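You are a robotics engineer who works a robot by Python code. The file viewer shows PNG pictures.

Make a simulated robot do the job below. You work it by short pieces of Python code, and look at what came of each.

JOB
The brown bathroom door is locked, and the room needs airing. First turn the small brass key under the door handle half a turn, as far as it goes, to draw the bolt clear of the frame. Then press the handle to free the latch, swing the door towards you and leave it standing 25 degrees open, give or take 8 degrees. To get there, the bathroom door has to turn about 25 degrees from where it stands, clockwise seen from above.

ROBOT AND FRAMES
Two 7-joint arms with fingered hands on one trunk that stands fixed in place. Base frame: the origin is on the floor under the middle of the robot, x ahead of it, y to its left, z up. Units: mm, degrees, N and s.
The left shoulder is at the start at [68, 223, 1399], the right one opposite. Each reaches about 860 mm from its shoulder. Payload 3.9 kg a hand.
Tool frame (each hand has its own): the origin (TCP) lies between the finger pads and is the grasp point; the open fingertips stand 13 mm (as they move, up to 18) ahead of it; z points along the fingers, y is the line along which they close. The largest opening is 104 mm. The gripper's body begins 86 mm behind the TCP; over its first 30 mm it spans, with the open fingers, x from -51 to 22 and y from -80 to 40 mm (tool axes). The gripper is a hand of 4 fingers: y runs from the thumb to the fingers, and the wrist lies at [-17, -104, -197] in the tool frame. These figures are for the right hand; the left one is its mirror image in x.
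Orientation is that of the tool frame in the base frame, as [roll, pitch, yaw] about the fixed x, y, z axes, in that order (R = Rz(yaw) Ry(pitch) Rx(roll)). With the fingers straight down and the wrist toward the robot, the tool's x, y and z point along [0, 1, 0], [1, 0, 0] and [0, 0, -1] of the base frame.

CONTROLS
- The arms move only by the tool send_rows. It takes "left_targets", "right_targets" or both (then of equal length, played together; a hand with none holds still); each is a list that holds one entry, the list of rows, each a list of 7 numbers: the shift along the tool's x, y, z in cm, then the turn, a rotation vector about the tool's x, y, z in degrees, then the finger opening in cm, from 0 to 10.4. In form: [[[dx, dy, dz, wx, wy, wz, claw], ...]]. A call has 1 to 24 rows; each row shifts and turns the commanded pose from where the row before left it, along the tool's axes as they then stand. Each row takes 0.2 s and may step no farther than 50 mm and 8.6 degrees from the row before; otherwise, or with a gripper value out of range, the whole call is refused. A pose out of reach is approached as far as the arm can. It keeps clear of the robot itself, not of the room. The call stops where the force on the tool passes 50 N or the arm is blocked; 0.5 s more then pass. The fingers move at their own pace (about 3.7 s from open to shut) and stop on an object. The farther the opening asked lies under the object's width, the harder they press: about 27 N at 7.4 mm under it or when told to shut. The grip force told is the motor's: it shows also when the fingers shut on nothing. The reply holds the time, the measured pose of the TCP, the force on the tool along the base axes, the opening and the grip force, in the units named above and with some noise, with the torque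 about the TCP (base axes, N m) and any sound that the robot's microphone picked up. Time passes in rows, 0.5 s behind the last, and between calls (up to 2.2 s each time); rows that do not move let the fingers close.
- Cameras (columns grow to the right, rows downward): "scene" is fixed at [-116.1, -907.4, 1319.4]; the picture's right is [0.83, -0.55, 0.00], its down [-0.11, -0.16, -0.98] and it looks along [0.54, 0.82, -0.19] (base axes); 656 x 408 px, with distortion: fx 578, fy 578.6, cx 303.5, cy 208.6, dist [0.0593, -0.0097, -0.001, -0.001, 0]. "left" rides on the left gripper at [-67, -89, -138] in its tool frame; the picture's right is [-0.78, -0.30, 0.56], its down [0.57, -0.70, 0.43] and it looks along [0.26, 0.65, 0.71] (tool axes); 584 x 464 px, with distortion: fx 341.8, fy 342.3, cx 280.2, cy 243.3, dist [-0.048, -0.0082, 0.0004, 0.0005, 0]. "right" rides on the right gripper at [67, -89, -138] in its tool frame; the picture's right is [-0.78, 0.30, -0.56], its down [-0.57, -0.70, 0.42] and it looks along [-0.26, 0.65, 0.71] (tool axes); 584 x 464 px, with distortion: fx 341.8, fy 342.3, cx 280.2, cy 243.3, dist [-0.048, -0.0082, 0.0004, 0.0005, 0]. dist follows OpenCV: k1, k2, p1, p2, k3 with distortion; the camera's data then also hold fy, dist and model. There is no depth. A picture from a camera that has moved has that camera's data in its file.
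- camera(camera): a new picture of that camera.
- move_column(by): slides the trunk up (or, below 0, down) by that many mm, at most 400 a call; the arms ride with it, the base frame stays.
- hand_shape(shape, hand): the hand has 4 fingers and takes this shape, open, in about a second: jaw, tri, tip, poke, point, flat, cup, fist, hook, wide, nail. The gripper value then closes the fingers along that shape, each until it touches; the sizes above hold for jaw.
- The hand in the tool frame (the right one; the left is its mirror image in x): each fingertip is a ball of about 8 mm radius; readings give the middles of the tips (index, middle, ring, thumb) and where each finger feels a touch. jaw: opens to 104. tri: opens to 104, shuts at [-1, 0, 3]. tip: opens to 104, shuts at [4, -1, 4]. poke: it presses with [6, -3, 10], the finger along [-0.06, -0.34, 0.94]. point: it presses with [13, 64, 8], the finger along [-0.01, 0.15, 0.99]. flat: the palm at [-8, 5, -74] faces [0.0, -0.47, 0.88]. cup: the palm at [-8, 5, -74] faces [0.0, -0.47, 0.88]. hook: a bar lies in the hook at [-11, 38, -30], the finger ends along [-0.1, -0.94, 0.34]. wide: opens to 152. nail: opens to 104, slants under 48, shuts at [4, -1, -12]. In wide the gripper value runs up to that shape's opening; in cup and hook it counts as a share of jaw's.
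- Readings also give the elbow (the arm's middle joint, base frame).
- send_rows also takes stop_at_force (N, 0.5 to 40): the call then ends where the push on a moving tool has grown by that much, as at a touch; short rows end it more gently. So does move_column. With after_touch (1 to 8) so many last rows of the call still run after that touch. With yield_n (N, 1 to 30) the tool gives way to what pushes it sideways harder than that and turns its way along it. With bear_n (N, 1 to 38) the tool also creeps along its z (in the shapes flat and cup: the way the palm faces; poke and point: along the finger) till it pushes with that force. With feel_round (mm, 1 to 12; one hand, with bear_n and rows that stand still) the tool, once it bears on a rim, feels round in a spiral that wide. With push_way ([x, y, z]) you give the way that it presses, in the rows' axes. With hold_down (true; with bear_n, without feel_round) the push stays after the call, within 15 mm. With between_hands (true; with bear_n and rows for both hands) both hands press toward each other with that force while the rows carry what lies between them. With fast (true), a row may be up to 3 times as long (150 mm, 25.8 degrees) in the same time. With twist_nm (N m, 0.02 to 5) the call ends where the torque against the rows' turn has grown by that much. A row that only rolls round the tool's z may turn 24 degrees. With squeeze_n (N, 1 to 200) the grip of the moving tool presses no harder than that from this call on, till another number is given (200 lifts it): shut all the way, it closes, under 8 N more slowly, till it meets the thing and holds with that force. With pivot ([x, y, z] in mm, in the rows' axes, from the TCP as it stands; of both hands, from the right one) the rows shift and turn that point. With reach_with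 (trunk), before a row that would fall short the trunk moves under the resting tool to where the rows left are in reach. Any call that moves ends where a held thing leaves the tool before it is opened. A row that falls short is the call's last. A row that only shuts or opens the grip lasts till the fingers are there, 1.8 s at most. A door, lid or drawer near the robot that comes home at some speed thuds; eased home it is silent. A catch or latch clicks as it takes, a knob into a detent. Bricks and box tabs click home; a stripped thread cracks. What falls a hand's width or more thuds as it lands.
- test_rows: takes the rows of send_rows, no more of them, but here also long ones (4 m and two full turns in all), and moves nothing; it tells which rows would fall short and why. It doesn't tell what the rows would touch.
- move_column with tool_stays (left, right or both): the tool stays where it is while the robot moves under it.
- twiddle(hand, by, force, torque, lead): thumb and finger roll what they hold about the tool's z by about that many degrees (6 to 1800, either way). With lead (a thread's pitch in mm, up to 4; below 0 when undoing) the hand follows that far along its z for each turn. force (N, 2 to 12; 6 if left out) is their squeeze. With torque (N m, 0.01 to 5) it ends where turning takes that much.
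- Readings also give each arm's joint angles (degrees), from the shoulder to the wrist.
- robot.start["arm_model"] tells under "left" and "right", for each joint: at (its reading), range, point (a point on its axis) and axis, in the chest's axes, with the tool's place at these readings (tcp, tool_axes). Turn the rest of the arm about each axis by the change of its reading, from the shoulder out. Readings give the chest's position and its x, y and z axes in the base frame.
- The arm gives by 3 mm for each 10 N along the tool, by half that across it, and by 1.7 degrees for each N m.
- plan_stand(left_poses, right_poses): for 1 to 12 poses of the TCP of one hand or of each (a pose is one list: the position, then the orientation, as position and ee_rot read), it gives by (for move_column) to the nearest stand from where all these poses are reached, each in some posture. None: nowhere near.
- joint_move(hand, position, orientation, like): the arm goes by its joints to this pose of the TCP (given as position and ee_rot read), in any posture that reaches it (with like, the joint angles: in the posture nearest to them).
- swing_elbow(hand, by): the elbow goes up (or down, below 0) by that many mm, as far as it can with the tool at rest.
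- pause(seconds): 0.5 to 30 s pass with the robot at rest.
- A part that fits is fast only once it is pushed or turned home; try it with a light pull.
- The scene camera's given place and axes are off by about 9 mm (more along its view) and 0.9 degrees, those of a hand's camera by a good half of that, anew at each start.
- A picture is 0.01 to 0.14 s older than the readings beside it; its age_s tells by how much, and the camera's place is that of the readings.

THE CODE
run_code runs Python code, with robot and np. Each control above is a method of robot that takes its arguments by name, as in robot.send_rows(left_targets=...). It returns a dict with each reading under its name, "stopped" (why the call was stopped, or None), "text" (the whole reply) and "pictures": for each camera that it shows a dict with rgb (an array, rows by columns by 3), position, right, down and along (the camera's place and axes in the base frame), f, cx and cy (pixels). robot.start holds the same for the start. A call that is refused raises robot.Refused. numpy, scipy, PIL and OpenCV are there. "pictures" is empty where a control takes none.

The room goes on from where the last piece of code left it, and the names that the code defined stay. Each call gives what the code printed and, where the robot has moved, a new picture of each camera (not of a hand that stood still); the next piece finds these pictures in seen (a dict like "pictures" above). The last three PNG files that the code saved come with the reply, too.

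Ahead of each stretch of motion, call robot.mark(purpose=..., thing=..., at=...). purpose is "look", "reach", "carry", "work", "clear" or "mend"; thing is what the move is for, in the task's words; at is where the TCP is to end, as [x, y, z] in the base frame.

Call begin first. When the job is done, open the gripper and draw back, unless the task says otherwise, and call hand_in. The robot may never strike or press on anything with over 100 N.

Request:
begin()

```text
The code runs in /workdir/runs/start0.
t: 0.0
left_position: [402.7, 134.5, 1172.1]
left_ee_rot: [-179.9, -0.1, 90.0]
left_contact_force: [-0.3, 0.2, 0.1]
left_torque: [0.01, 0.02, 0.04]
left_grip_width: 103.6
left_finger_force: 0.0
left_shape: jaw
left_fingertips: [[-12.0, 59.5, 3.9], [10.4, 59.5, 3.6], [34.5, 60.2, -0.4], [-0.4, -60.0, 0.5]]
left_joint angles: [-4.7, -4.1, -31.8, 143.8, -23.5, -106.5, 14.4]
left_elbow: [75.0, 187.7, 1113.5]
right_position: [516.9, -230.1, 1184.0]
right_ee_rot: [179.9, 0.0, 90.0]
right_contact_force: [0.9, 0.5, 0.1]
right_torque: [-0.02, -0.03, 0.02]
right_grip_width: 103.6
right_finger_force: 0.1
right_shape: jaw
right_fingertips: [[12.7, 58.6, 3.4], [-11.0, 59.6, 4.7], [-34.8, 58.4, 0.0], [-0.3, -60.5, 0.5]]
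right_joint angles: [24.2, 72.7, -16.3, 119.0, -123.3, 75.0, -138.9]
right_elbow: [172.4, -489.9, 1333.1]
trunk travel left (down, up): [-851.0, 89.0]
chest position: [-0.1, -0.6, 1398.3]
chest axes: [[1.0, 0.0, -0.0001], [0.0, 1.0, 0.0001], [0.0001, -0.0001, 1.0]]
at 0 s; pictures: scene, right, left
```

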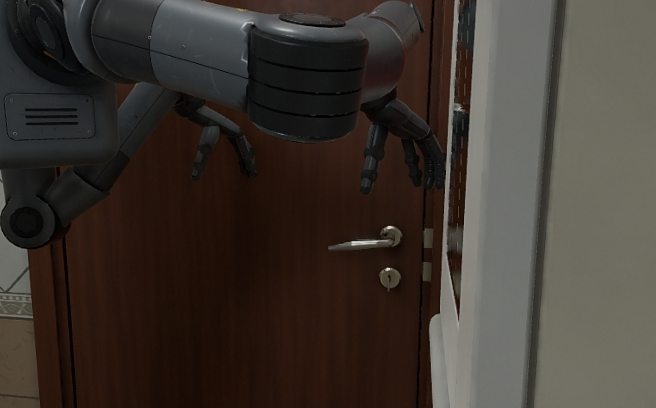

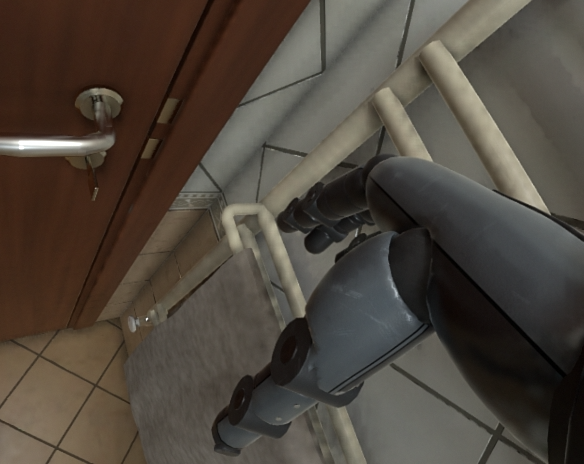

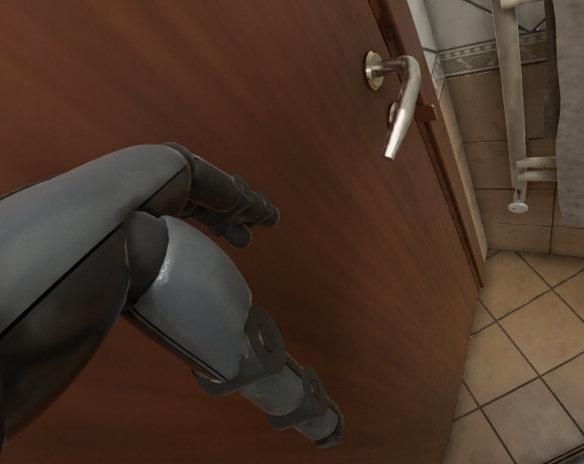

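```python
import cv2, json
from PIL import Image
S=robot.start
print(S.keys())
for k,p in S['pictures'].items():
    print(k,{a:b for a,b in p.items() if a!='rgb'})
print(json.dumps(S['arm_model'],default=lambda o:np.asarray(o).tolist()))
def save(p,name,box=None,s=2,g=1.0):
    im=p['rgb']
    if box: im=im[box[1]:box[3],box[0]:box[2]]
    im=(255*(im/255.)**g).astype(np.uint8)
    im=cv2.resize(im,None,fx=s,fy=s,interpolation=cv2.INTER_CUBIC)
    Image.fromarray(im).save(name)
P0=S['pictures']
for k in P0: save(P0[k],k+'0.png',s=2,g=0.7)
```

```text
dict_keys(['stopped', 'text', 't', 'left_position', 'left_ee_rot', 'left_contact_force', 'left_torque', 'left_grip_width', 'left_finger_force', 'left_shape', 'left_fingertips', 'left_joint angles', 'left_elbow', 'right_position', 'right_ee_rot', 'right_contact_force', 'right_torque', 'right_grip_width', 'right_finger_force', 'right_shape', 'right_fingertips', 'right_joint angles', 'right_elbow', 'trunk travel left (down, up)', 'chest position', 'chest axes', 'pictures', 'arm_model'])
scene {'position': array([-116.1, -907.4, 1319.4]), 'right': array([ 0.8331, -0.5532,  0.    ]), 'down': array([-0.1069, -0.1611, -0.9811]), 'along': array([ 0.5427,  0.8173, -0.1933]), 'f': 578.0, 'cx': 303.5, 'cy': 208.6, 'fy': 578.6, 'dist': array([ 0.0593, -0.0097, -0.001 , -0.001 ,  0.    ]), 'model': 'radial', 'age_s': 0.099}
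right {'position': array([ 427.7, -162.4, 1323. ]), 'right': array([ 0.2955, -0.7759,  0.5575]), 'down': array([-0.7014, -0.5723, -0.4248]), 'along': array([ 0.6487, -0.2654, -0.7133]), 'f': 341.8, 'cx': 280.2, 'cy': 243.3, 'fy': 342.3, 'dist': array([-0.048 , -0.0082,  0.0004,  0.0005,  0.    ]), 'model': 'radial', 'age_s': 0.029}
left {'position': array([ 314.2,   67.8, 1309.7]), 'right': array([-0.296 , -0.7755, -0.5576]), 'down': array([-0.7018,  0.5727, -0.4238]), 'along': array([ 0.6479,  0.2658, -0.7138]), 'f': 341.8, 'cx': 280.2, 'cy': 243.3, 'fy': 342.3, 'dist': array([-0.048 , -0.0082,  0.0004,  0.0005,  0.    ]), 'model': 'radial', 'age_s': 0.046}
{"left": {"at": [-4.7, -4.12, -31.76, 143.78, -23.46, -106.5, 14.42], "range": [[-66.0, 170.0], [-23.0, 147.0], [-147.0, 147.0], [2.0, 144.0], [-164.0, 164.0], [-115.0, 115.0], [-172.0, 172.0]], "point": [[69.8, 153.7, 0.1], [68.1, 223.2, 0.1], [61.5, 216.8, -86.1], [71.8, 187.1, -288.3], [153.5, 147.6, -220.9], [298.2, 151.8, -29.7], [331.3, 151.8, -73.7]], "axis": [[0.0, -0.9554, -0.2954], [0.9966, 0.0242, -0.0782], [0.0763, 0.0729, 0.9944], [-0.4992, -0.8605, 0.1013], [-0.5715, 0.2391, -0.785], [-0.1986, -0.9685, -0.1504], [-0.6011, -0.0008, 0.7991]], "slides": [false, false, false, false, false, false, false], "tcp": [402.5, 135.2, -226.4], "tool_axes": [[-0.0004, 1.0, 0.0007], [1.0, 0.0004, -0.0008], [-0.0008, 0.0007, -1.0]]}, "right": {"at": [24.19, 72.73, -16.31, 118.98, -123.28, 75.04, -138.88], "range": [[-66.0, 170.0], [-23.0, 147.0], [-147.0, 147.0], [2.0, 144.0], [-164.0, 164.0], [-115.0, 115.0], [-172.0, 172.0]], "point": [[69.8, -153.4, 0.1], [78.2, -222.4, 1.8], [98.4, -303.9, -19.8], [174.2, -488.1, -66.5], [274.6, -440.4, -45.9], [413.0, -246.7, -16.5], [446.1, -246.7, -60.4]], "axis": [[0.0, -0.9553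, 0.2956], [-0.9121, -0.1212, -0.3916], [0.2319, -0.9402, -0.2493], [-0.0682, -0.2714, 0.96], [0.7365, 0.6354, 0.2319], [-0.5252, 0.7533, -0.396], [0.602, -0.0001, -0.7985]], "slides": [false, false, false, false, false, false, false], "tcp": [517.4, -230.0, -213.0], "tool_axes": [[-0.0001, 1.0, -0.0002], [1.0, 0.0001, 0.0002], [0.0002, -0.0002, -1.0]]}}
at 0 s; pictures: scene0.png, right0.png, left0.png
```

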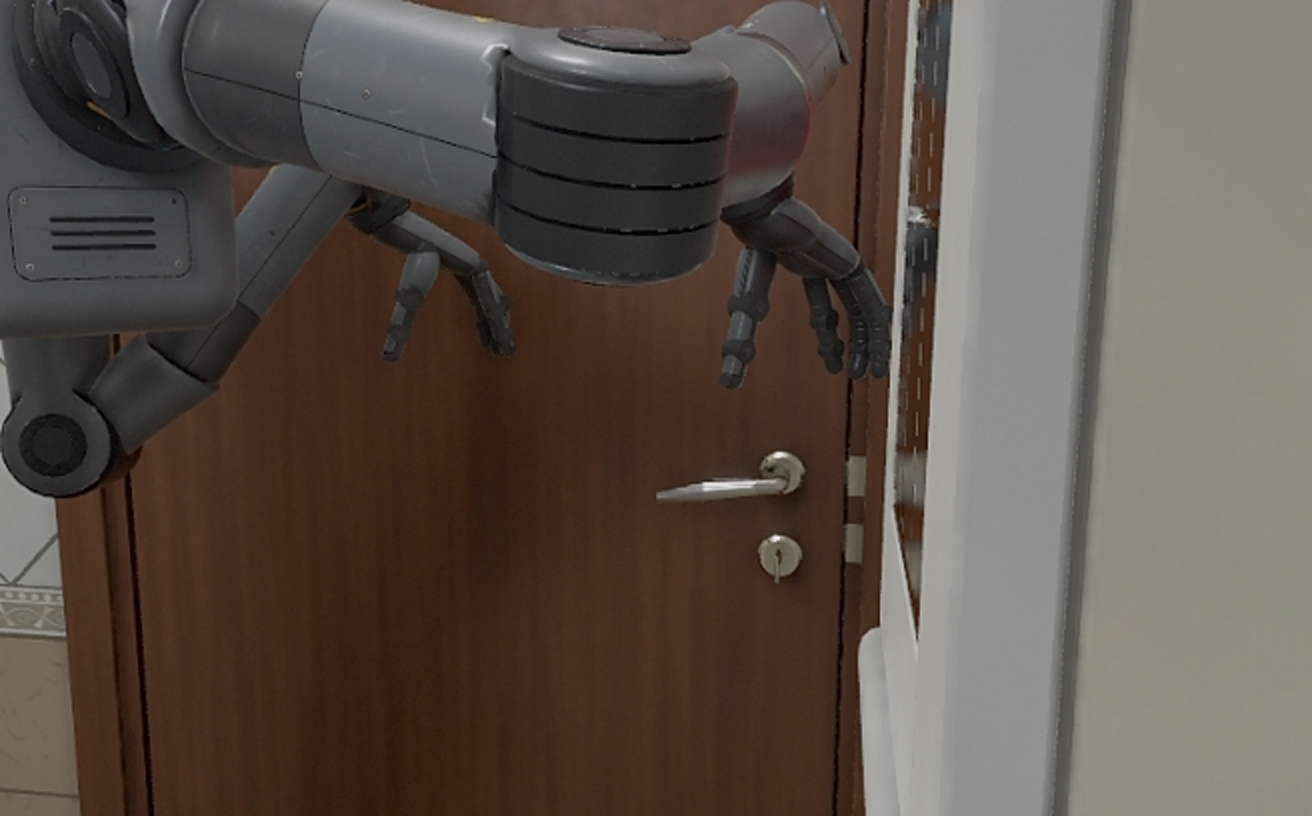

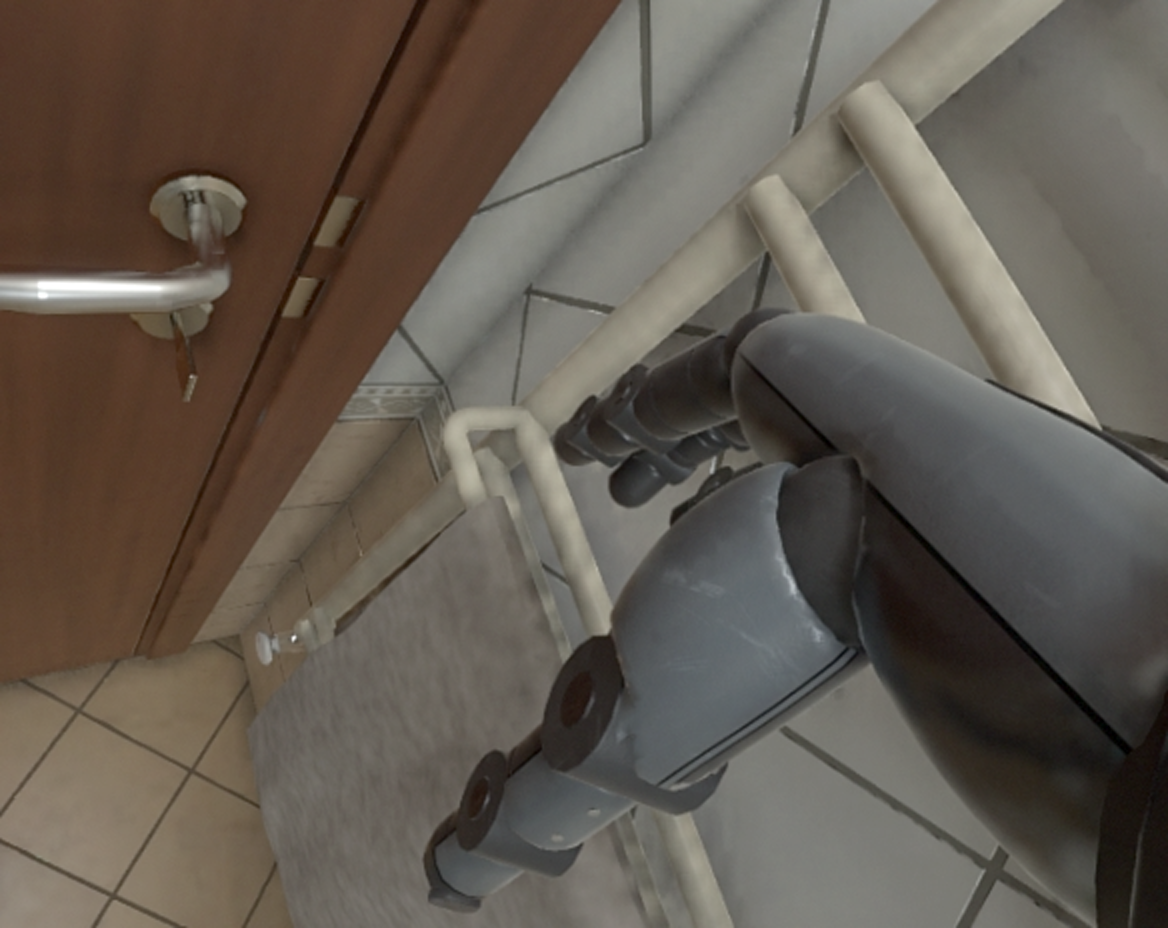

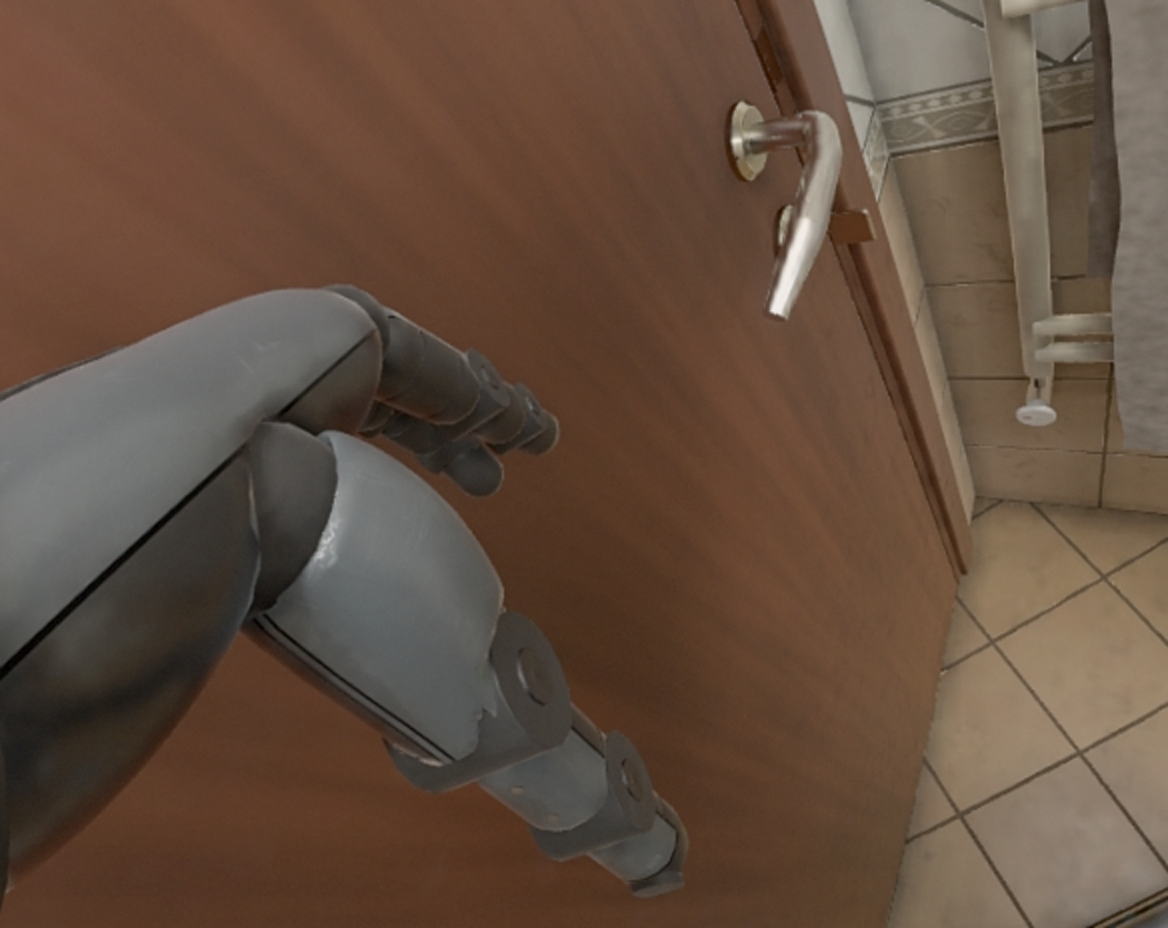

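```python
def avg(cam,n=6):
    ps=[robot.camera(camera=cam)['pictures'][cam] for i in range(n)]
    p=dict(ps[-1]); p['rgb']=np.mean([q['rgb'].astype(float) for q in ps],axis=0).astype(np.uint8)
    for k in ['position','right','down','along']: p[k]=np.mean([q[k] for q in ps],axis=0)
    return p
A0={c:avg(c) for c in ['scene','left','right']}
def crop(p,name,box,s=8,g=0.7,pts=None,step=10):
    im=p['rgb'][box[1]:box[3],box[0]:box[2]]
    im=(255*(im/255.)**g).astype(np.uint8)
    im=cv2.resize(im,None,fx=s,fy=s,interpolation=cv2.INTER_CUBIC).copy()
    for u in range((box[0]//step+1)*step,box[2],step):
        x=int((u-box[0]+.5)*s); cv2.line(im,(x,0),(x,8),(0,255,0),1); cv2.putText(im,str(u),(x-12,20),0,0.38,(0,255,0),1)
    for v in range((box[1]//step+1)*step,box[3],step):
        y=int((v-box[1]+.5)*s); cv2.line(im,(0,y),(8,y),(0,255,0),1); cv2.putText(im,str(v),(10,y+4),0,0.38,(0,255,0),1)
    if pts is not None:
        for q in pts:
            cv2.circle(im,(int((q[0]-box[0]+.5)*s),int((q[1]-box[1]+.5)*s)),2,(0,255,255),-1)
    Image.fromarray(im).save(name)
crop(A0['scene'],'a.png',(320,210,450,310))
crop(A0['right'],'b.png',(0,75,190,215),s=6)
crop(A0['left'],'c.png',(345,35,465,175),s=7)
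```

```text
at 0 s; pictures: a.png, b.png, c.png
```

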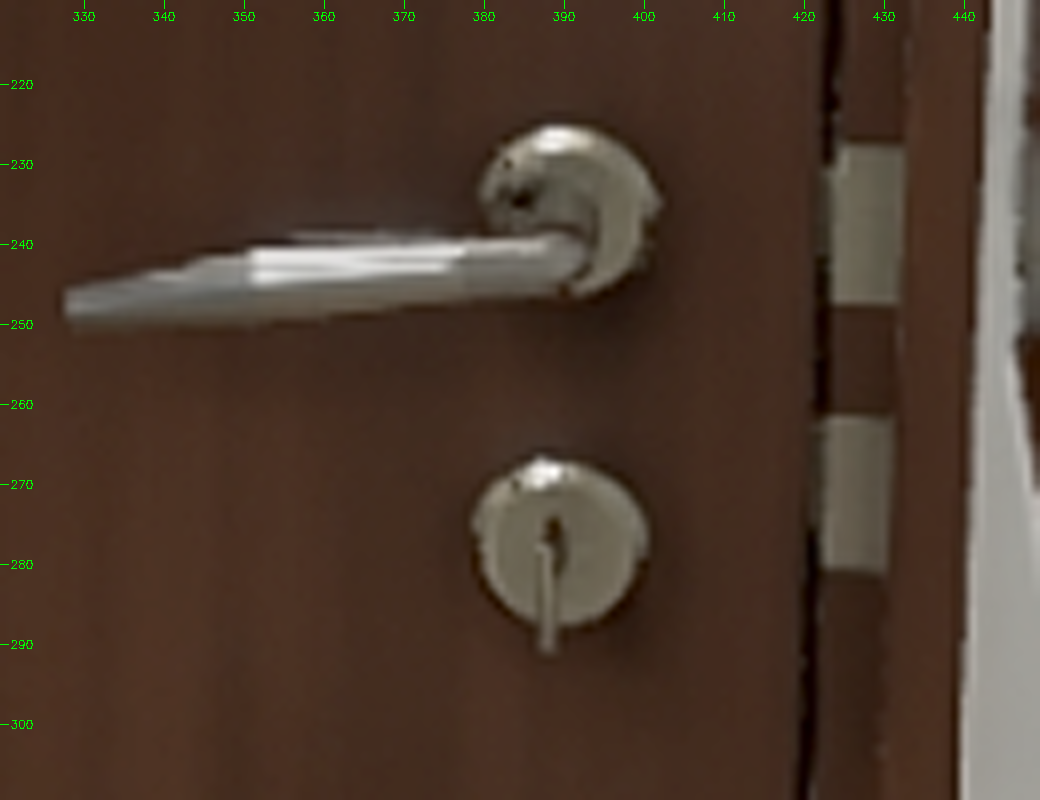

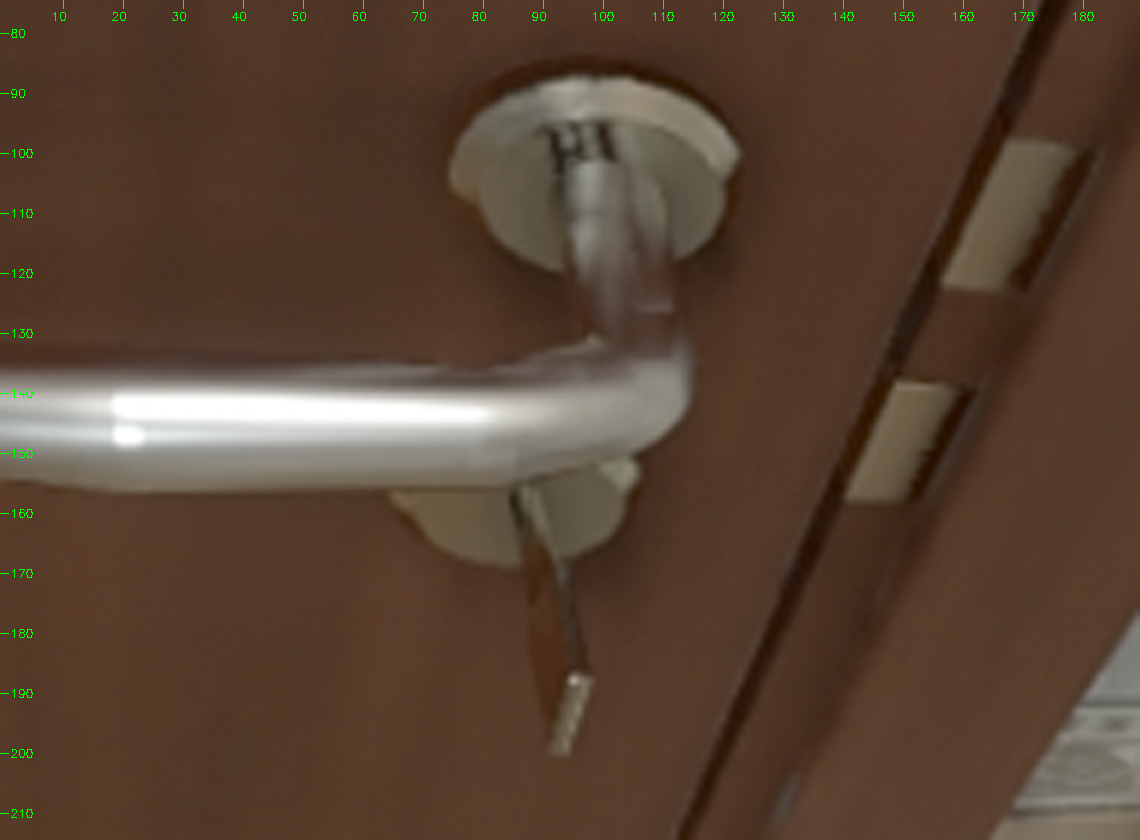

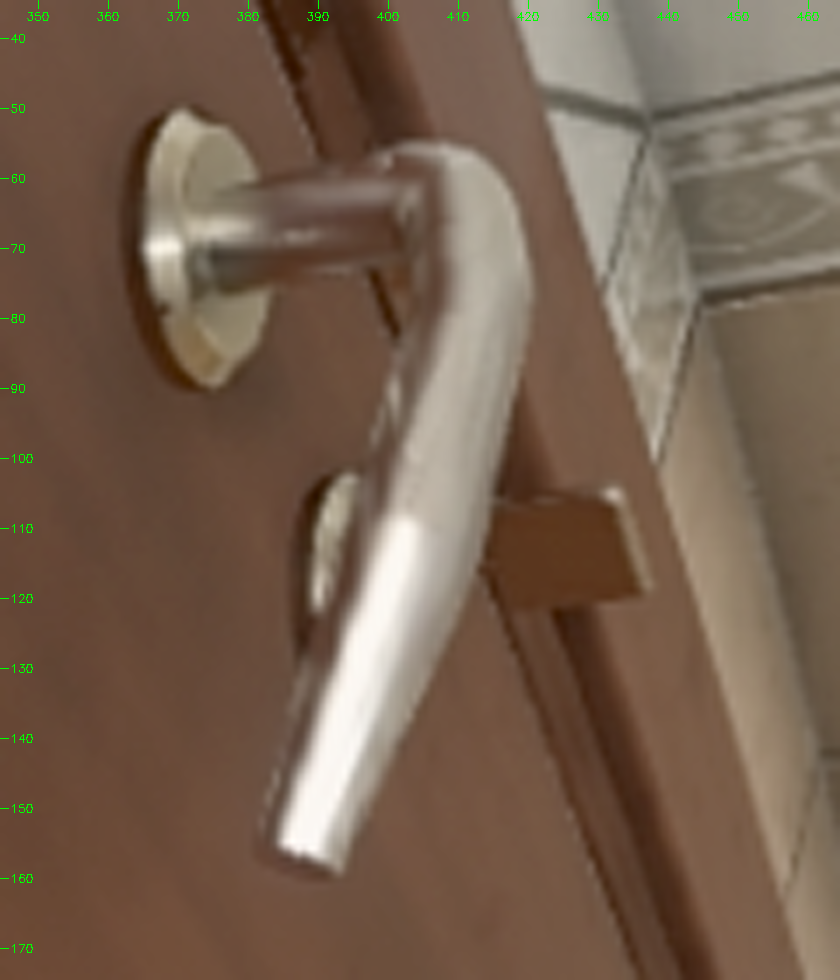

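```python
from scipy.spatial.transform import Rotation as Rot
np.set_printoptions(precision=2,suppress=True,linewidth=150)
def Kof(p): return np.array([[p['f'],0,p['cx']],[0,p['fy'],p['cy']],[0,0,1.]])
def Rof(p): return np.array([p['right'],p['down'],p['along']]).T
def ray(p,uv):
    n=cv2.undistortPoints(np.array([[uv]],float),Kof(p),np.array(p['dist']))[0,0]
    d=Rof(p)@np.array([n[0],n[1],1]); return np.array(p['position']),d/np.linalg.norm(d)
def proj(p,X):
    X=np.atleast_2d(X).astype(float)
    c=(X-p['position'])@Rof(p)
    return cv2.projectPoints(c,np.zeros(3),np.zeros(3),Kof(p),np.array(p['dist']))[0][:,0]
def tri(obs):
    A=np.zeros((3,3));b=np.zeros(3)
    for p,uv in obs:
        o,d=ray(p,uv);M=np.eye(3)-np.outer(d,d);A+=M;b+=M@o
    X=np.linalg.solve(A,b)
    return X,[np.round(proj(p,X)[0]-uv,1).tolist() for p,uv in obs]
def onplane(p,uv,P,n):
    o,d=ray(p,uv); return o+d*((np.array(P)-o)@n)/(d@n)
s,l,r=A0['scene'],A0['left'],A0['right']
F={'keytop':[(s,(387.6,277.8)),(r,(96,187.5)),(l,(432.5,105))],
'keybot':[(s,(387.8,290.6)),(r,(92.7,200)),(l,(437.3,119))],
'rose':[(s,(390.6,236)),(r,(99.7,106)),(l,(376,70))],
'tip':[(s,(328,248)),(l,(387.5,157.5))],
'keyrose':[(s,(389.5,277.5)),(r,(86,156))],
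'elbow':[(s,(389,242.5)),(r,(106,141)),(l,(409,64))]}
for k,o in F.items():
    print(k,tri(o))
    if len(o)==3: print('   lr',tri(o[1:]))
for uv in [(0,342),(30,335),(66,328)]: print('floor r',onplane(r,uv,[0,0,0],np.array([0,0,1])))
for uv in [(479,290),(470,335),(445,460)]: print('floor l',onplane(l,uv,[0,0,0],np.array([0,0,1])))
for uv in [(488,248),(540,253),(583,257)]: print('wall l',onplane(l,uv,[0,0,0],np.array([0,0,1])))
```

```text
keytop (array([654.58, -67.09, 962.52]), [[3.3, -3.9], [0.0, 2.1], [1.0, 7.0]])
   lr (array([649.97, -68.16, 976.15]), [[0.3, -1.5], [1.2, 0.6]])
keybot (array([655.59, -67.53, 934.94]), [[3.2, -3.7], [0.3, 1.8], [0.9, 6.7]])
   lr (array([650.46, -68.48, 949.77]), [[0.3, -1.5], [1.3, 0.6]])
rose (array([ 689.1 ,  -31.69, 1037.07]), [[2.2, -3.5], [-0.1, 2.7], [0.9, 5.9]])
   lr (array([ 684.87,  -33.15, 1046.36]), [[0.2, -1.1], [0.8, 0.5]])
tip (array([ 573.79,   25.44, 1016.07]), [[3.9, -3.8], [3.5, 9.8]])
keyrose (array([699.03, -20.77, 936.  ]), [[2.0, -0.7], [-3.6, 1.0]])
elbow (array([ 660.27,  -60.17, 1033.7 ]), [[2.6, -3.8], [-0.3, 1.9], [1.5, 7.0]])
   lr (array([ 656.7 ,  -61.31, 1043.54]), [[0.4, -1.9], [1.5, 0.8]])
floor r [610.81  66.93   0.  ]
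floor r [670.01  11.5    0.  ]
floor r [742.55 -63.18   0.  ]
floor l [759.77 -67.54   0.  ]
floor l [644.38  48.53   0.  ]
floor l [355.08 329.82   0.  ]
wall l [ 873.43 -186.4    -0.  ]
wall l [ 759.   -299.34   -0.  ]
wall l [ 674.58 -383.66    0.  ]
at 0 s; pictures: none, as the robot has not moved
```

```python
def Rr(e): return Rot.from_euler('xyz',e,degrees=True).as_matrix()
def tipsW(R_,h): return np.array(R_[h+'_position'])+np.array(R_[h+'_fingertips'])@Rr(R_[h+'_ee_rot']).T
tl,tr=tipsW(S,'left'),tipsW(S,'right')
print(proj(s,tl),proj(s,tr),proj(l,tl),proj(r,tr),sep='\n')
crop(s,'a.png',(175,120,455,210),s=5,g=0.5,pts=np.vstack([proj(s,tl),proj(s,tr)]))
crop(r,'b.png',(190,180,380,464),s=4,g=0.6,pts=proj(r,tr))
crop(l,'c.png',(190,180,380,464),s=4,g=0.6,pts=proj(l,tl))
```

```text
[[260.54 169.85]
 [255.23 168.53]
 [249.95 165.4 ]
 [203.93 171.62]]
[[420.08 179.15]
 [430.94 181.61]
 [441.5  180.58]
 [370.04 184.64]]
[[268.47 223.06]
 [241.18 243.58]
 [209.35 261.47]
 [322.95 434.56]]
[[291.52 224.34]
 [319.02 245.89]
 [350.44 265.06]
 [239.36 436.18]]
at 0 s; pictures: a.png, b.png, c.png
```

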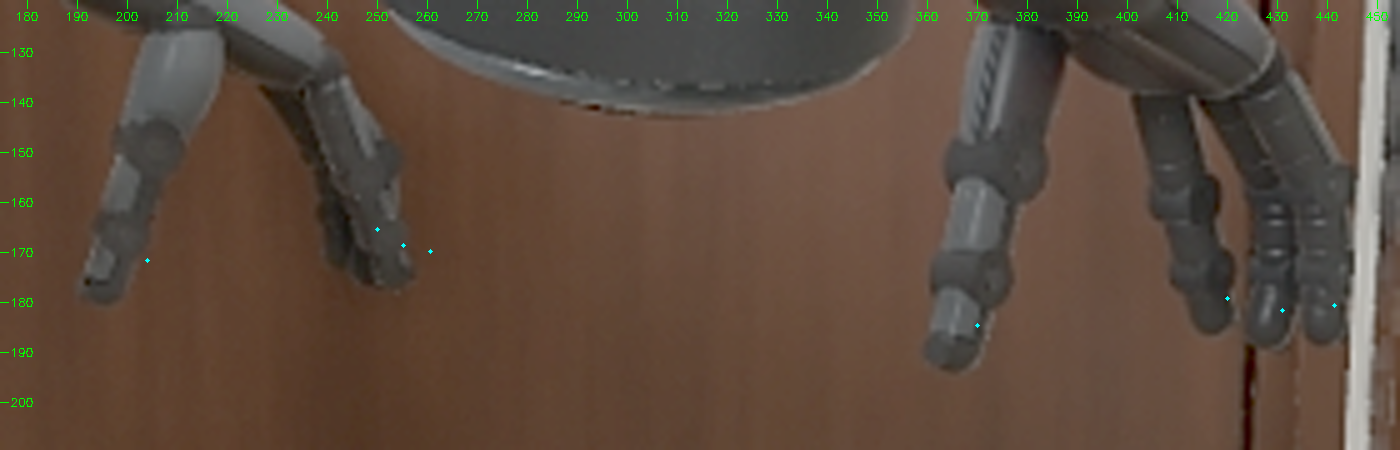

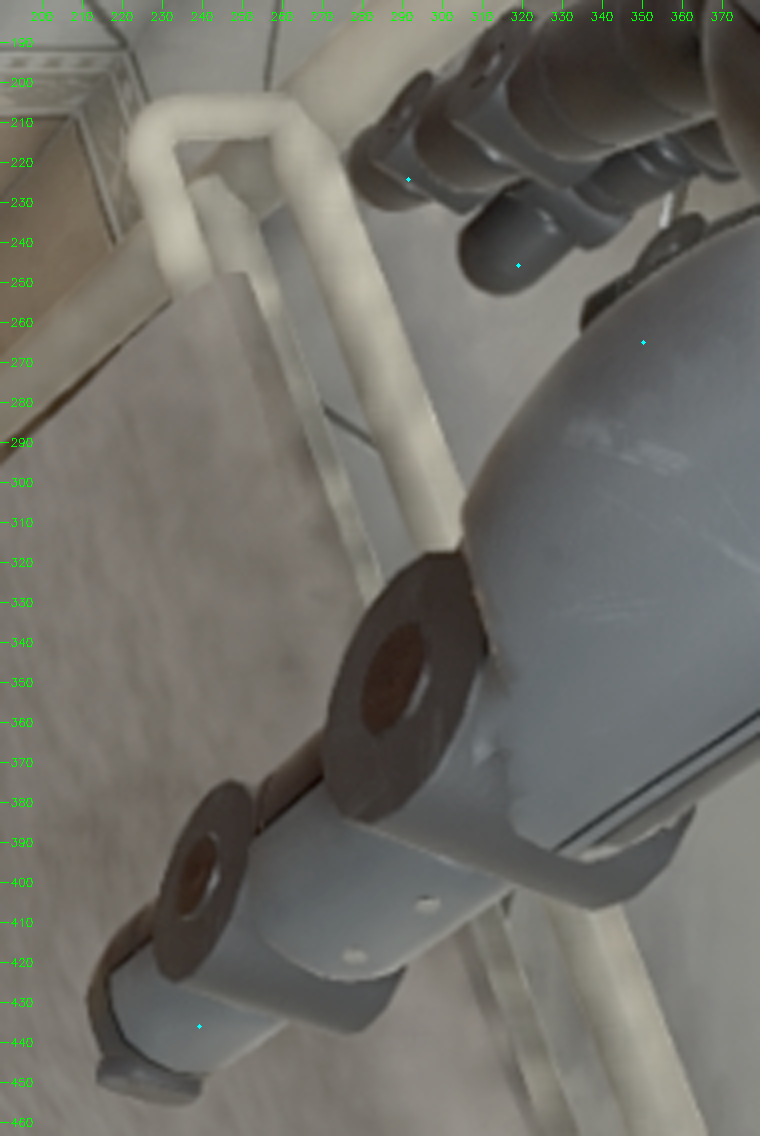

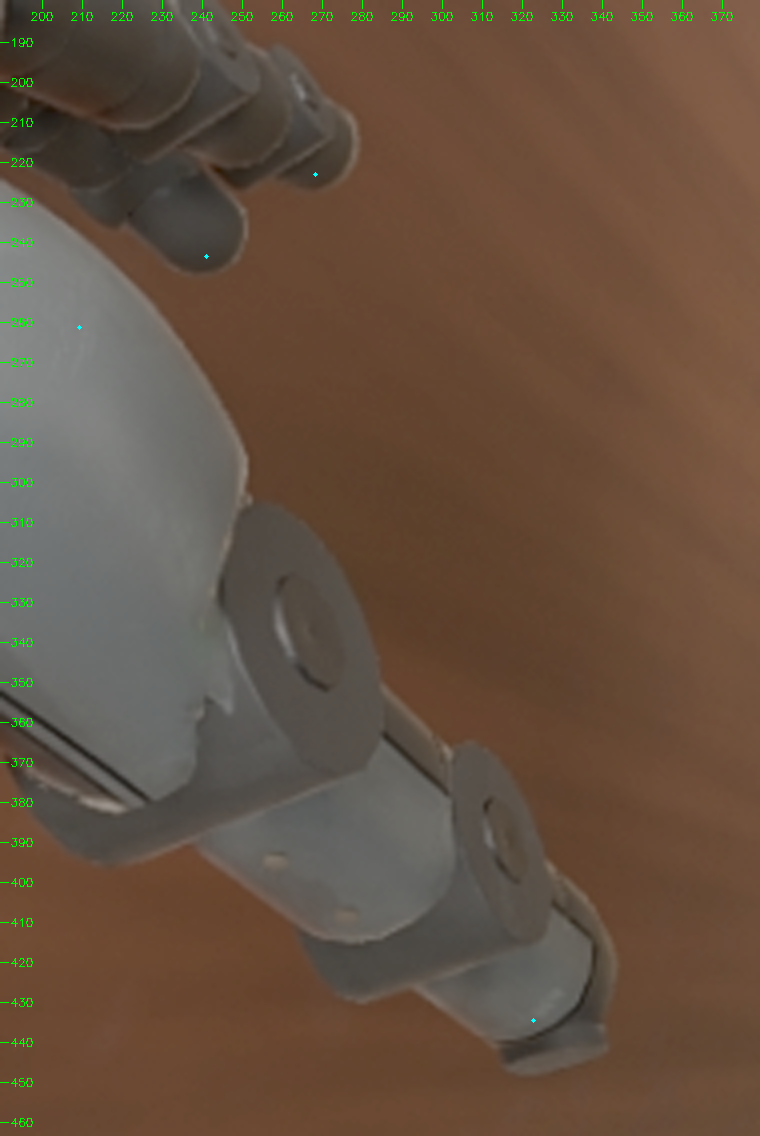

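```python
from scipy.optimize import least_squares
def adj(p,x):
    q=dict(p);R=Rof(p)
    q['position']=np.array(p['position'])+R@x[:3]
    R2=R@Rot.from_rotvec(np.radians(x[3:6])).as_matrix()
    q['right'],q['down'],q['along']=R2.T
    return q
def darkline(p,a,b,w=4,n=12):
    g=p['rgb'].astype(float).mean(2);out=[]
    for t in np.linspace(0,1,n):
        u,v=np.array(a)*(1-t)+np.array(b)*t;v=int(round(v));u=int(round(u))
        seg=g[v,u-w:u+w+1];i=seg.argmin();u=u-w+i
        seg=g[v,u-3:u+4];ww=np.clip(min(seg[0],seg[-1])-seg,0,None)
        if ww.sum()>0: out.append((u+(ww*np.arange(-3,4)).sum()/ww.sum(),v))
    return np.array(out)
gs=darkline(s,(424,212),(416.5,404));gs2=darkline(s,(433.5,4),(428,110),n=5)
gr=darkline(r,(209,4),(73,312),w=5);gl=darkline(l,(420,130),(476,282),w=4);
hs=darkline(s,(64.5,250),(75,404))
print(gs.T,gs2.T,gr.T,gl.T,hs.T,sep='\n')
crop(s,'a.png',(0,200,140,408),s=5,g=0.5,pts=hs)
crop(l,'b.png',(380,0,584,464),s=3,g=0.6,pts=gl,step=20)
crop(r,'c.png',(0,0,320,400),s=3,g=0.6,pts=gr,step=20)
```

```text
[[423.8  422.73 422.22 420.96 421.2  420.66 419.62 419.14 418.25 417.94 417.54 416.81]
 [212.   229.   247.   264.   282.   299.   317.   334.   352.   369.   387.   404.  ]]
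[[432.63 431.29 430.34 428.99 427.54]
 [  4.    30.    57.    84.   110.  ]]
[[207.65 194.75 181.81 169.   156.52 143.91 131.88 119.85 107.71  95.99  84.26  72.76]
 [  4.    32.    60.    88.   116.   144.   172.   200.   228.   256.   284.   312.  ]]
[[419.88 425.   430.07 435.14 440.35 445.46 451.   455.74 465.93 470.54 475.34 479.84]
 [130.   144.   158.   171.   185.   199.   213.   227.   241.   254.   268.   282.  ]]
[[ 64.05  65.    66.32  67.23  68.38  69.34  70.32  71.06  72.18  72.99  73.89  74.84]
 [250.   264.   278.   292.   306.   320.   334.   348.   362.   376.   390.   404.  ]]
at 0 s; pictures: a.png, b.png, c.png
```

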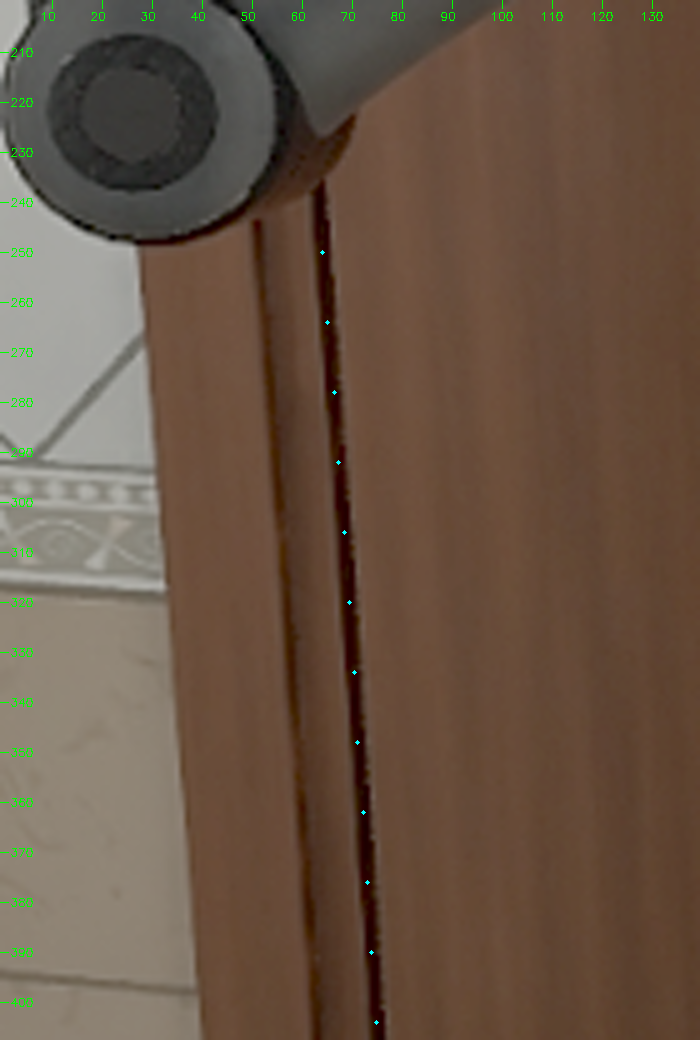

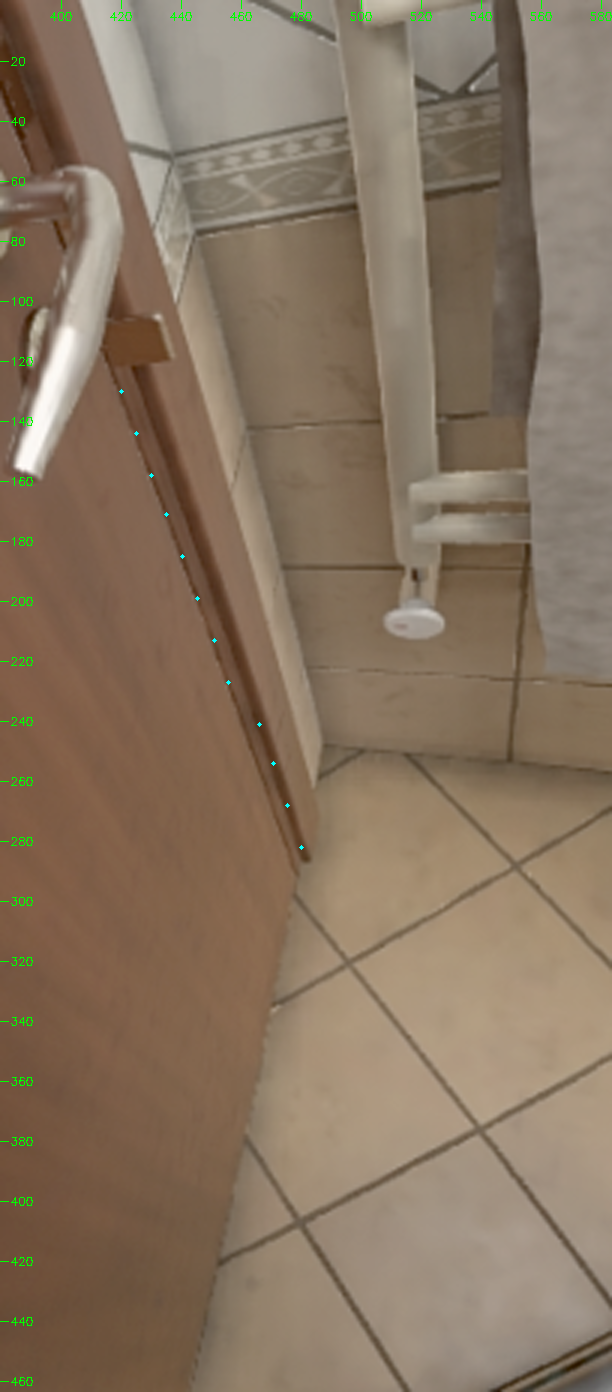

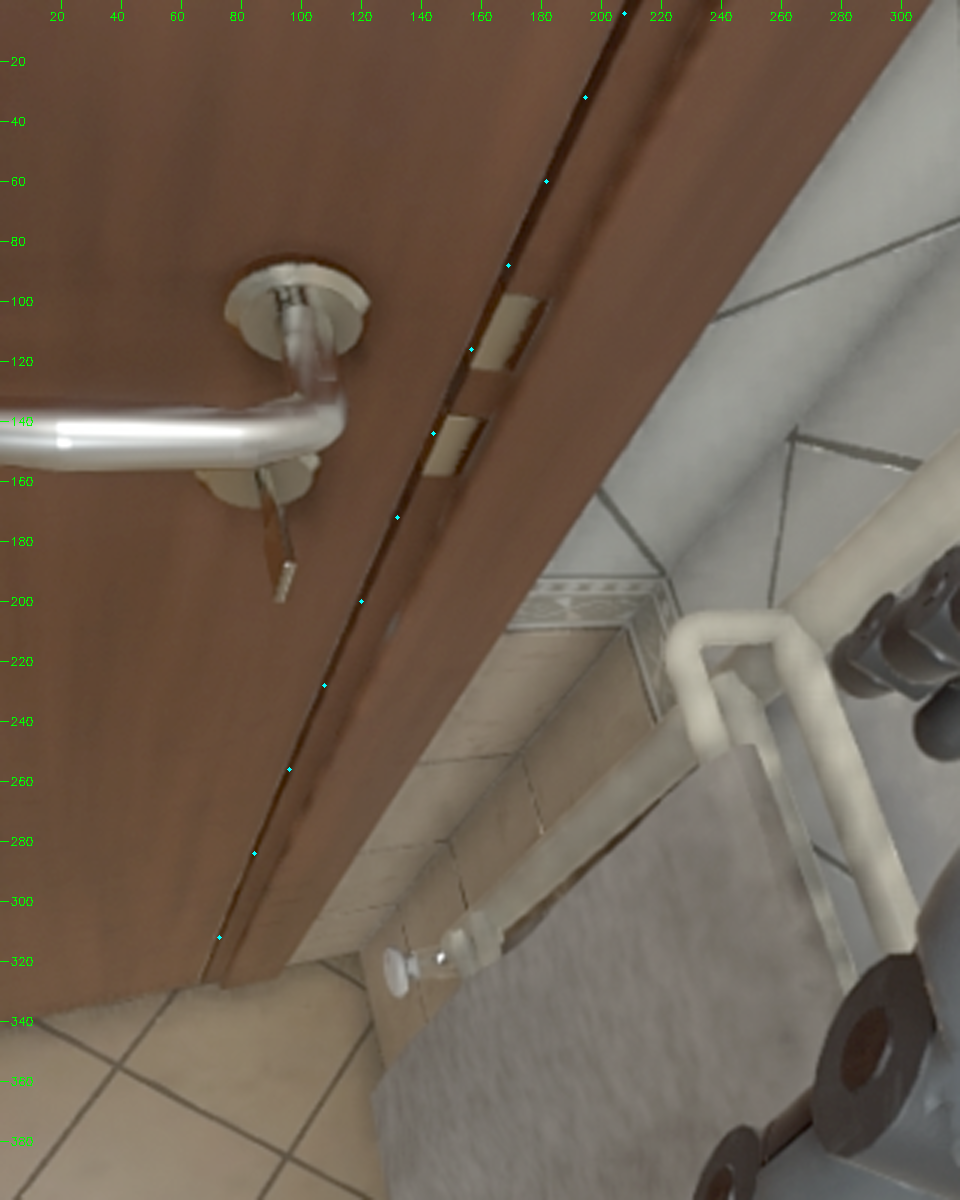

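```python
cams={'s':s,'l':l,'r':r}
known=[('s',tl[3],(195.5,175.5),1),('s',tl[0],(253.3,173),1),('s',tr[3],(365,188.5),1),('s',tr[0],(416.8,181.8),.7),('s',tr[1],(428.3,184.5),.7),('s',tr[2],(438.8,183.8),.7),
('r',tr[0],(287.5,221),1.5),('r',tr[1],(315,242),1.5),('l',tl[0],(267.5,215.5),1.5),('l',tl[1],(240,236),1.5)]
PT={'keytop':[('s',(387.6,277.8)),('r',(96,187.5)),('l',(432.5,105))],
'keybot':[('s',(387.8,290.6)),('r',(92.7,200)),('l',(437.3,119))],
'rose':[('s',(390.6,236)),('r',(99.7,106)),('l',(376,70))],
'tip':[('s',(328,248)),('l',(387.5,157.5))],
'elbow':[('s',(389,242.5)),('r',(106,141)),('l',(409,64))],
'f1':[('r',(39,355.5)),('l',(495.5,320.5))],'f2':[('r',(95,385)),('l',(551.5,288.5))],'f3':[('r',(120,317)),('l',(487,247.5))],
'c1':[('r',(221.5,192)),('l',(437,52))],'c2':[('r',(208,209)),('l',(444,78))],'valve':[('r',(131.5,323.5)),('l',(517.5,207))]}
names=list(PT)
X0=np.array([tri([(cams[c],uv) for c,uv in PT[k]])[0] for k in names])
def vres(p,uv,xy):
    o,d=ray(p,uv);w=xy-o[:2];m=np.array([-w[1],w[0],0]);m/=np.linalg.norm(m);return d@m*p['f']
def res(x):
    C={c:adj(cams[c],x[6*i:6*i+6]) for i,c in enumerate('slr')}
    e=list(x[:6]/[6,6,10,.6,.6,.6])+list(x[6:12]/[3.5,3.5,5,.35,.35,.35])+list(x[12:18]/[3.5,3.5,5,.35,.35,.35])
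    for c,X,uv,sg in known: e+=list((proj(C[c],X)[0]-uv)/sg)
    X=x[22:].reshape(-1,3)
    for k,Xk in zip(names,X):
        for c,uv in PT[k]: e+=list((proj(C[c],Xk)[0]-uv)/(2 if k in('elbow','rose','tip') else .7))
        if k[0]=='f': e.append(Xk[2]/2)
    for c,pts in (('s',np.vstack([gs[::2],gs2])),('r',gr),('l',gl[:8])):
        e+=[vres(C[c],uv,x[18:20])/1. for uv in pts]
    e+=[vres(C['s'],uv,x[20:22])/.7 for uv in hs]
    return np.array(e)
sol=least_squares(res,np.r_[np.zeros(18),730,-70,160,490,X0.ravel()],loss='soft_l1')
x=sol.x;print(sol.cost,x[:18].reshape(3,6),x[18:22])
CAL={'scene':x[:6],'left':x[6:12],'right':x[12:18]}
sc,lc,rc=adj(s,x[:6]),adj(l,x[6:12]),adj(r,x[12:18])
U=np.array([1,-1,0])/2**.5;N=np.array([1,1,0])/2**.5;Z=np.array([0,0,1.])
def ad(X): return np.array([X@U,X@N,X[2]])
for k,X in zip(names,x[22:].reshape(-1,3)): print(k,X,ad(X))
print('gap',ad(np.r_[x[18:20],0]))
for uv in [(0,341),(30,334.5),(66,328)]: print('floor r',ad(onplane(rc,uv,[0,0,8],Z)))
for uv in [(479,291),(470,335),(461,380),(452,421),(444,460)]: print('floor l',ad(onplane(lc,uv,[0,0,8],Z)))
for uv in [(488,248),(549,253.5),(583,257),(545,463),(583,447)]: print('wall l',ad(onplane(lc,uv,[0,0,0],Z)))
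```

```text
7.812004953305534 [[ 2.8   0.79 26.54  0.46  0.45  0.1 ]
 [-1.46  4.79  0.08  0.01  0.62 -0.14]
 [ 1.59  1.84 -0.18 -0.08  0.24  0.01]] [741.86 -74.27 165.55 459.8 ]
keytop [653.46 -70.73 967.65] [512.07 412.05 967.65]
keybot [653.82 -71.25 940.95] [512.7  411.94 940.95]
rose [ 689.86  -34.6  1039.2 ] [ 512.27  463.34 1039.2 ]
tip [ 577.24   22.9  1020.18] [ 391.98  424.36 1020.18]
elbow [ 660.72  -63.38 1036.33] [ 512.02  422.38 1036.33]
f1 [632.75 -55.95  -0.02] [486.98 407.86  -0.02]
f2 [ 632.14 -254.59   -0.02] [627.01 266.96  -0.02]
f3 [ 866.69 -195.71   -0.14] [751.23 474.45  -0.14]
c1 [ 862.95 -195.67  862.06] [748.56 471.84 862.06]
c2 [ 865.68 -196.55  797.48] [751.11 473.15 797.48]
valve [ 715.27 -216.39  459.07] [658.78 352.76 459.07]
gap [577.09 472.06   0.  ]
floor r [391.03 476.49   8.  ]
floor r [471.46 477.52   8.  ]
floor r [574.75 474.23   8.  ]
floor l [577.59 473.15   8.  ]
floor l [418.75 474.62   8.  ]
floor l [267.07 474.18   8.  ]
floor l [135.93 474.86   8.  ]
floor l [ 17.54 472.75   8.  ]
wall l [748.08 470.91   0.  ]
wall l [748.53 284.7    0.  ]
wall l [747.4  191.04   0.  ]
wall l [112.87 218.19   0.  ]
wall l [185.44 137.03   0.  ]
at 0 s; pictures: none, as the robot has not moved
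```

```python
def W(a,d,z): return a*U+d*N+z*Z
print('hinge',[ad(onplane(sc,uv,473*N,N)) for uv in hs[::5]])
for nm,c,uv in [('U outer r',rc,(228,218)),('U inner r',rc,(262,210)),('lower bar r',rc,(243,226)),('bar1',rc,(383,95)),('bar2',rc,(432,52)),('upr',rc,(480,20)),('upr',rc,(200,268)),('towel',rc,(237,250)),('towelbot',rc,(124,367)),('l bar',lc,(503,5)),('l upr',lc,(510,100)),('l upr',lc,(518,185)),('l towel',lc,(561,224)),('l towel',lc,(554,0)),('l tow back',lc,(544,138)),('s rail',sc,(432,320)),('s rail',sc,(433,405)),('s up',sc,(446,150)),('s up',sc,(441,300)),('s up2',sc,(478,150)),('s up2',sc,(545,150))]:
    print(nm,[ad(onplane(c,uv,d*N,N)).round() for d in (380,353,300,200,0,-100)])
print(ad(tri([(rc,(124,367)),(lc,(561,224))])[0]),ad(tri([(rc,(228,218)),(sc,(436,321))])[0]),ad(tri([(rc,(243,226)),(lc,(503,5))])[0]))
crop(s,'a.png',(400,0,656,408),s=3,g=0.8,step=20)
crop(r,'b.png',(200,0,584,464),s=2,g=0.7,step=20)
```

```text
hinge [array([-228.63,  473.  ,  971.7 ]), array([-228.47,  473.  ,  802.67]), array([-229.2 ,  473.  ,  626.51])]
U outer r [array([690., 380., 938.]), array([652., 353., 992.]), array([ 578.,  300., 1096.]), array([ 439.,  200., 1294.]), array([ 159.,    0., 1690.]), array([  20., -100., 1888.])]
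U inner r [array([740., 380., 959.]), array([ 695.,  353., 1010.]), array([ 608.,  300., 1109.]), array([ 442.,  200., 1296.]), array([ 112.,   -0., 1670.]), array([ -53., -100., 1857.])]
lower bar r [array([735., 380., 907.]), array([691., 353., 964.]), array([ 605.,  300., 1078.]), array([ 442.,  200., 1292.]), array([ 116.,   -0., 1720.]), array([ -47., -100., 1934.])]
bar1 [array([ 738.,  380., 1200.]), array([ 693.,  353., 1217.]), array([ 606.,  300., 1251.]), array([ 442.,  200., 1314.]), array([ 114.,    0., 1440.]), array([ -50., -100., 1504.])]
bar2 [array([ 741.,  380., 1258.]), array([ 696.,  353., 1267.]), array([ 608.,  300., 1285.]), array([ 442.,  200., 1318.]), array([ 111.,   -0., 1385.]), array([ -55., -100., 1419.])]
upr [array([ 756.,  380., 1301.]), array([ 710.,  353., 1304.]), array([ 617.,  300., 1310.]), array([ 444.,  200., 1322.]), array([  96.,   -0., 1345.]), array([ -78., -100., 1356.])]
upr [array([738., 380., 723.]), array([693., 353., 806.]), array([606., 300., 970.]), array([ 442.,  200., 1278.]), array([ 114.,   -0., 1895.]), array([ -50., -100., 2203.])]
towel [array([784., 380., 799.]), array([733., 353., 872.]), array([ 634.,  300., 1015.]), array([ 446.,  200., 1284.]), array([  70.,   -0., 1822.]), array([-118., -100., 2091.])]
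towelbot [array([ 956.,  380., -974.]), array([ 881.,  353., -656.]), array([735., 300., -30.]), array([ 459.,  200., 1150.]), array([ -94.,    0., 3511.]), array([-370., -100., 4691.])]
l bar [array([888., 380., 828.]), array([710., 353., 947.]), array([ 361.,  300., 1180.]), array([-297.,  200., 1620.]), array([-1614.,     0.,  2501.]), array([-2272.,  -100.,  2941.])]
l upr [array([845., 380., 620.]), array([678., 353., 790.]), array([ 350.,  300., 1125.]), array([-269.,  200., 1755.]), array([-1508.,     0.,  3016.]), array([-2127.,  -100.,  3646.])]
l upr [array([855., 380., 252.]), array([686., 353., 514.]), array([ 353.,  300., 1026.]), array([-276.,  200., 1994.]), array([-1533.,     0.,  3928.]), array([-2161.,  -100.,  4896.])]
l towel [array([-6725.,   380., 14325.]), array([-5020.,   353., 11105.]), array([-1672.,   300.,  4786.]), array([ 4643.,   200., -7138.]), array([ 17274.,      0., -30986.]), array([ 23590.,   -100., -42910.])]
l towel [array([3244.,  380., -803.]), array([2484.,  353., -281.]), array([991., 300., 744.]), array([-1826.,   200.,  2679.]), array([-7459.,     0.,  6547.]), array([-10275.,   -100.,   8481.])]
l tow back [array([1876.,  380., -785.]), array([1454.,  353., -267.]), array([625., 300., 749.]), array([-938.,  200., 2667.]), array([-4064.,    -0.,  6502.]), array([-5626.,  -100.,  8420.])]
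s rail [array([599., 380., 899.]), array([598., 353., 909.]), array([596., 300., 930.]), array([592., 200., 968.]), array([ 584.,    0., 1045.]), array([ 580., -100., 1083.])]
s rail [array([607., 380., 725.]), array([605., 353., 740.]), array([603., 300., 769.]), array([598., 200., 823.]), array([589.,  -0., 932.]), array([ 585., -100.,  987.])]
s up [array([ 610.,  380., 1223.]), array([ 609.,  353., 1225.]), array([ 607.,  300., 1230.]), array([ 602.,  200., 1238.]), array([ 592.,   -0., 1255.]), array([ 587., -100., 1263.])]
s up [array([614., 380., 940.]), array([612., 353., 949.]), array([610., 300., 967.]), array([ 604.,  200., 1002.]), array([ 594.,   -0., 1072.]), array([ 589., -100., 1106.])]
s up2 [array([ 666.,  380., 1224.]), array([ 663.,  353., 1226.]), array([ 658.,  300., 1230.]), array([ 647.,  200., 1239.]), array([ 627.,   -0., 1255.]), array([ 617., -100., 1264.])]
s up2 [array([ 777.,  380., 1225.]), array([ 771.,  353., 1227.]), array([ 760.,  300., 1232.]), array([ 740.,  200., 1240.]), array([ 699.,   -0., 1256.]), array([ 679., -100., 1264.])]
[623.1  261.49 450.29] [637.63 356.78 937.8 ] [692.52 352.18 960.55]
at 0 s; pictures: a.png, b.png
```

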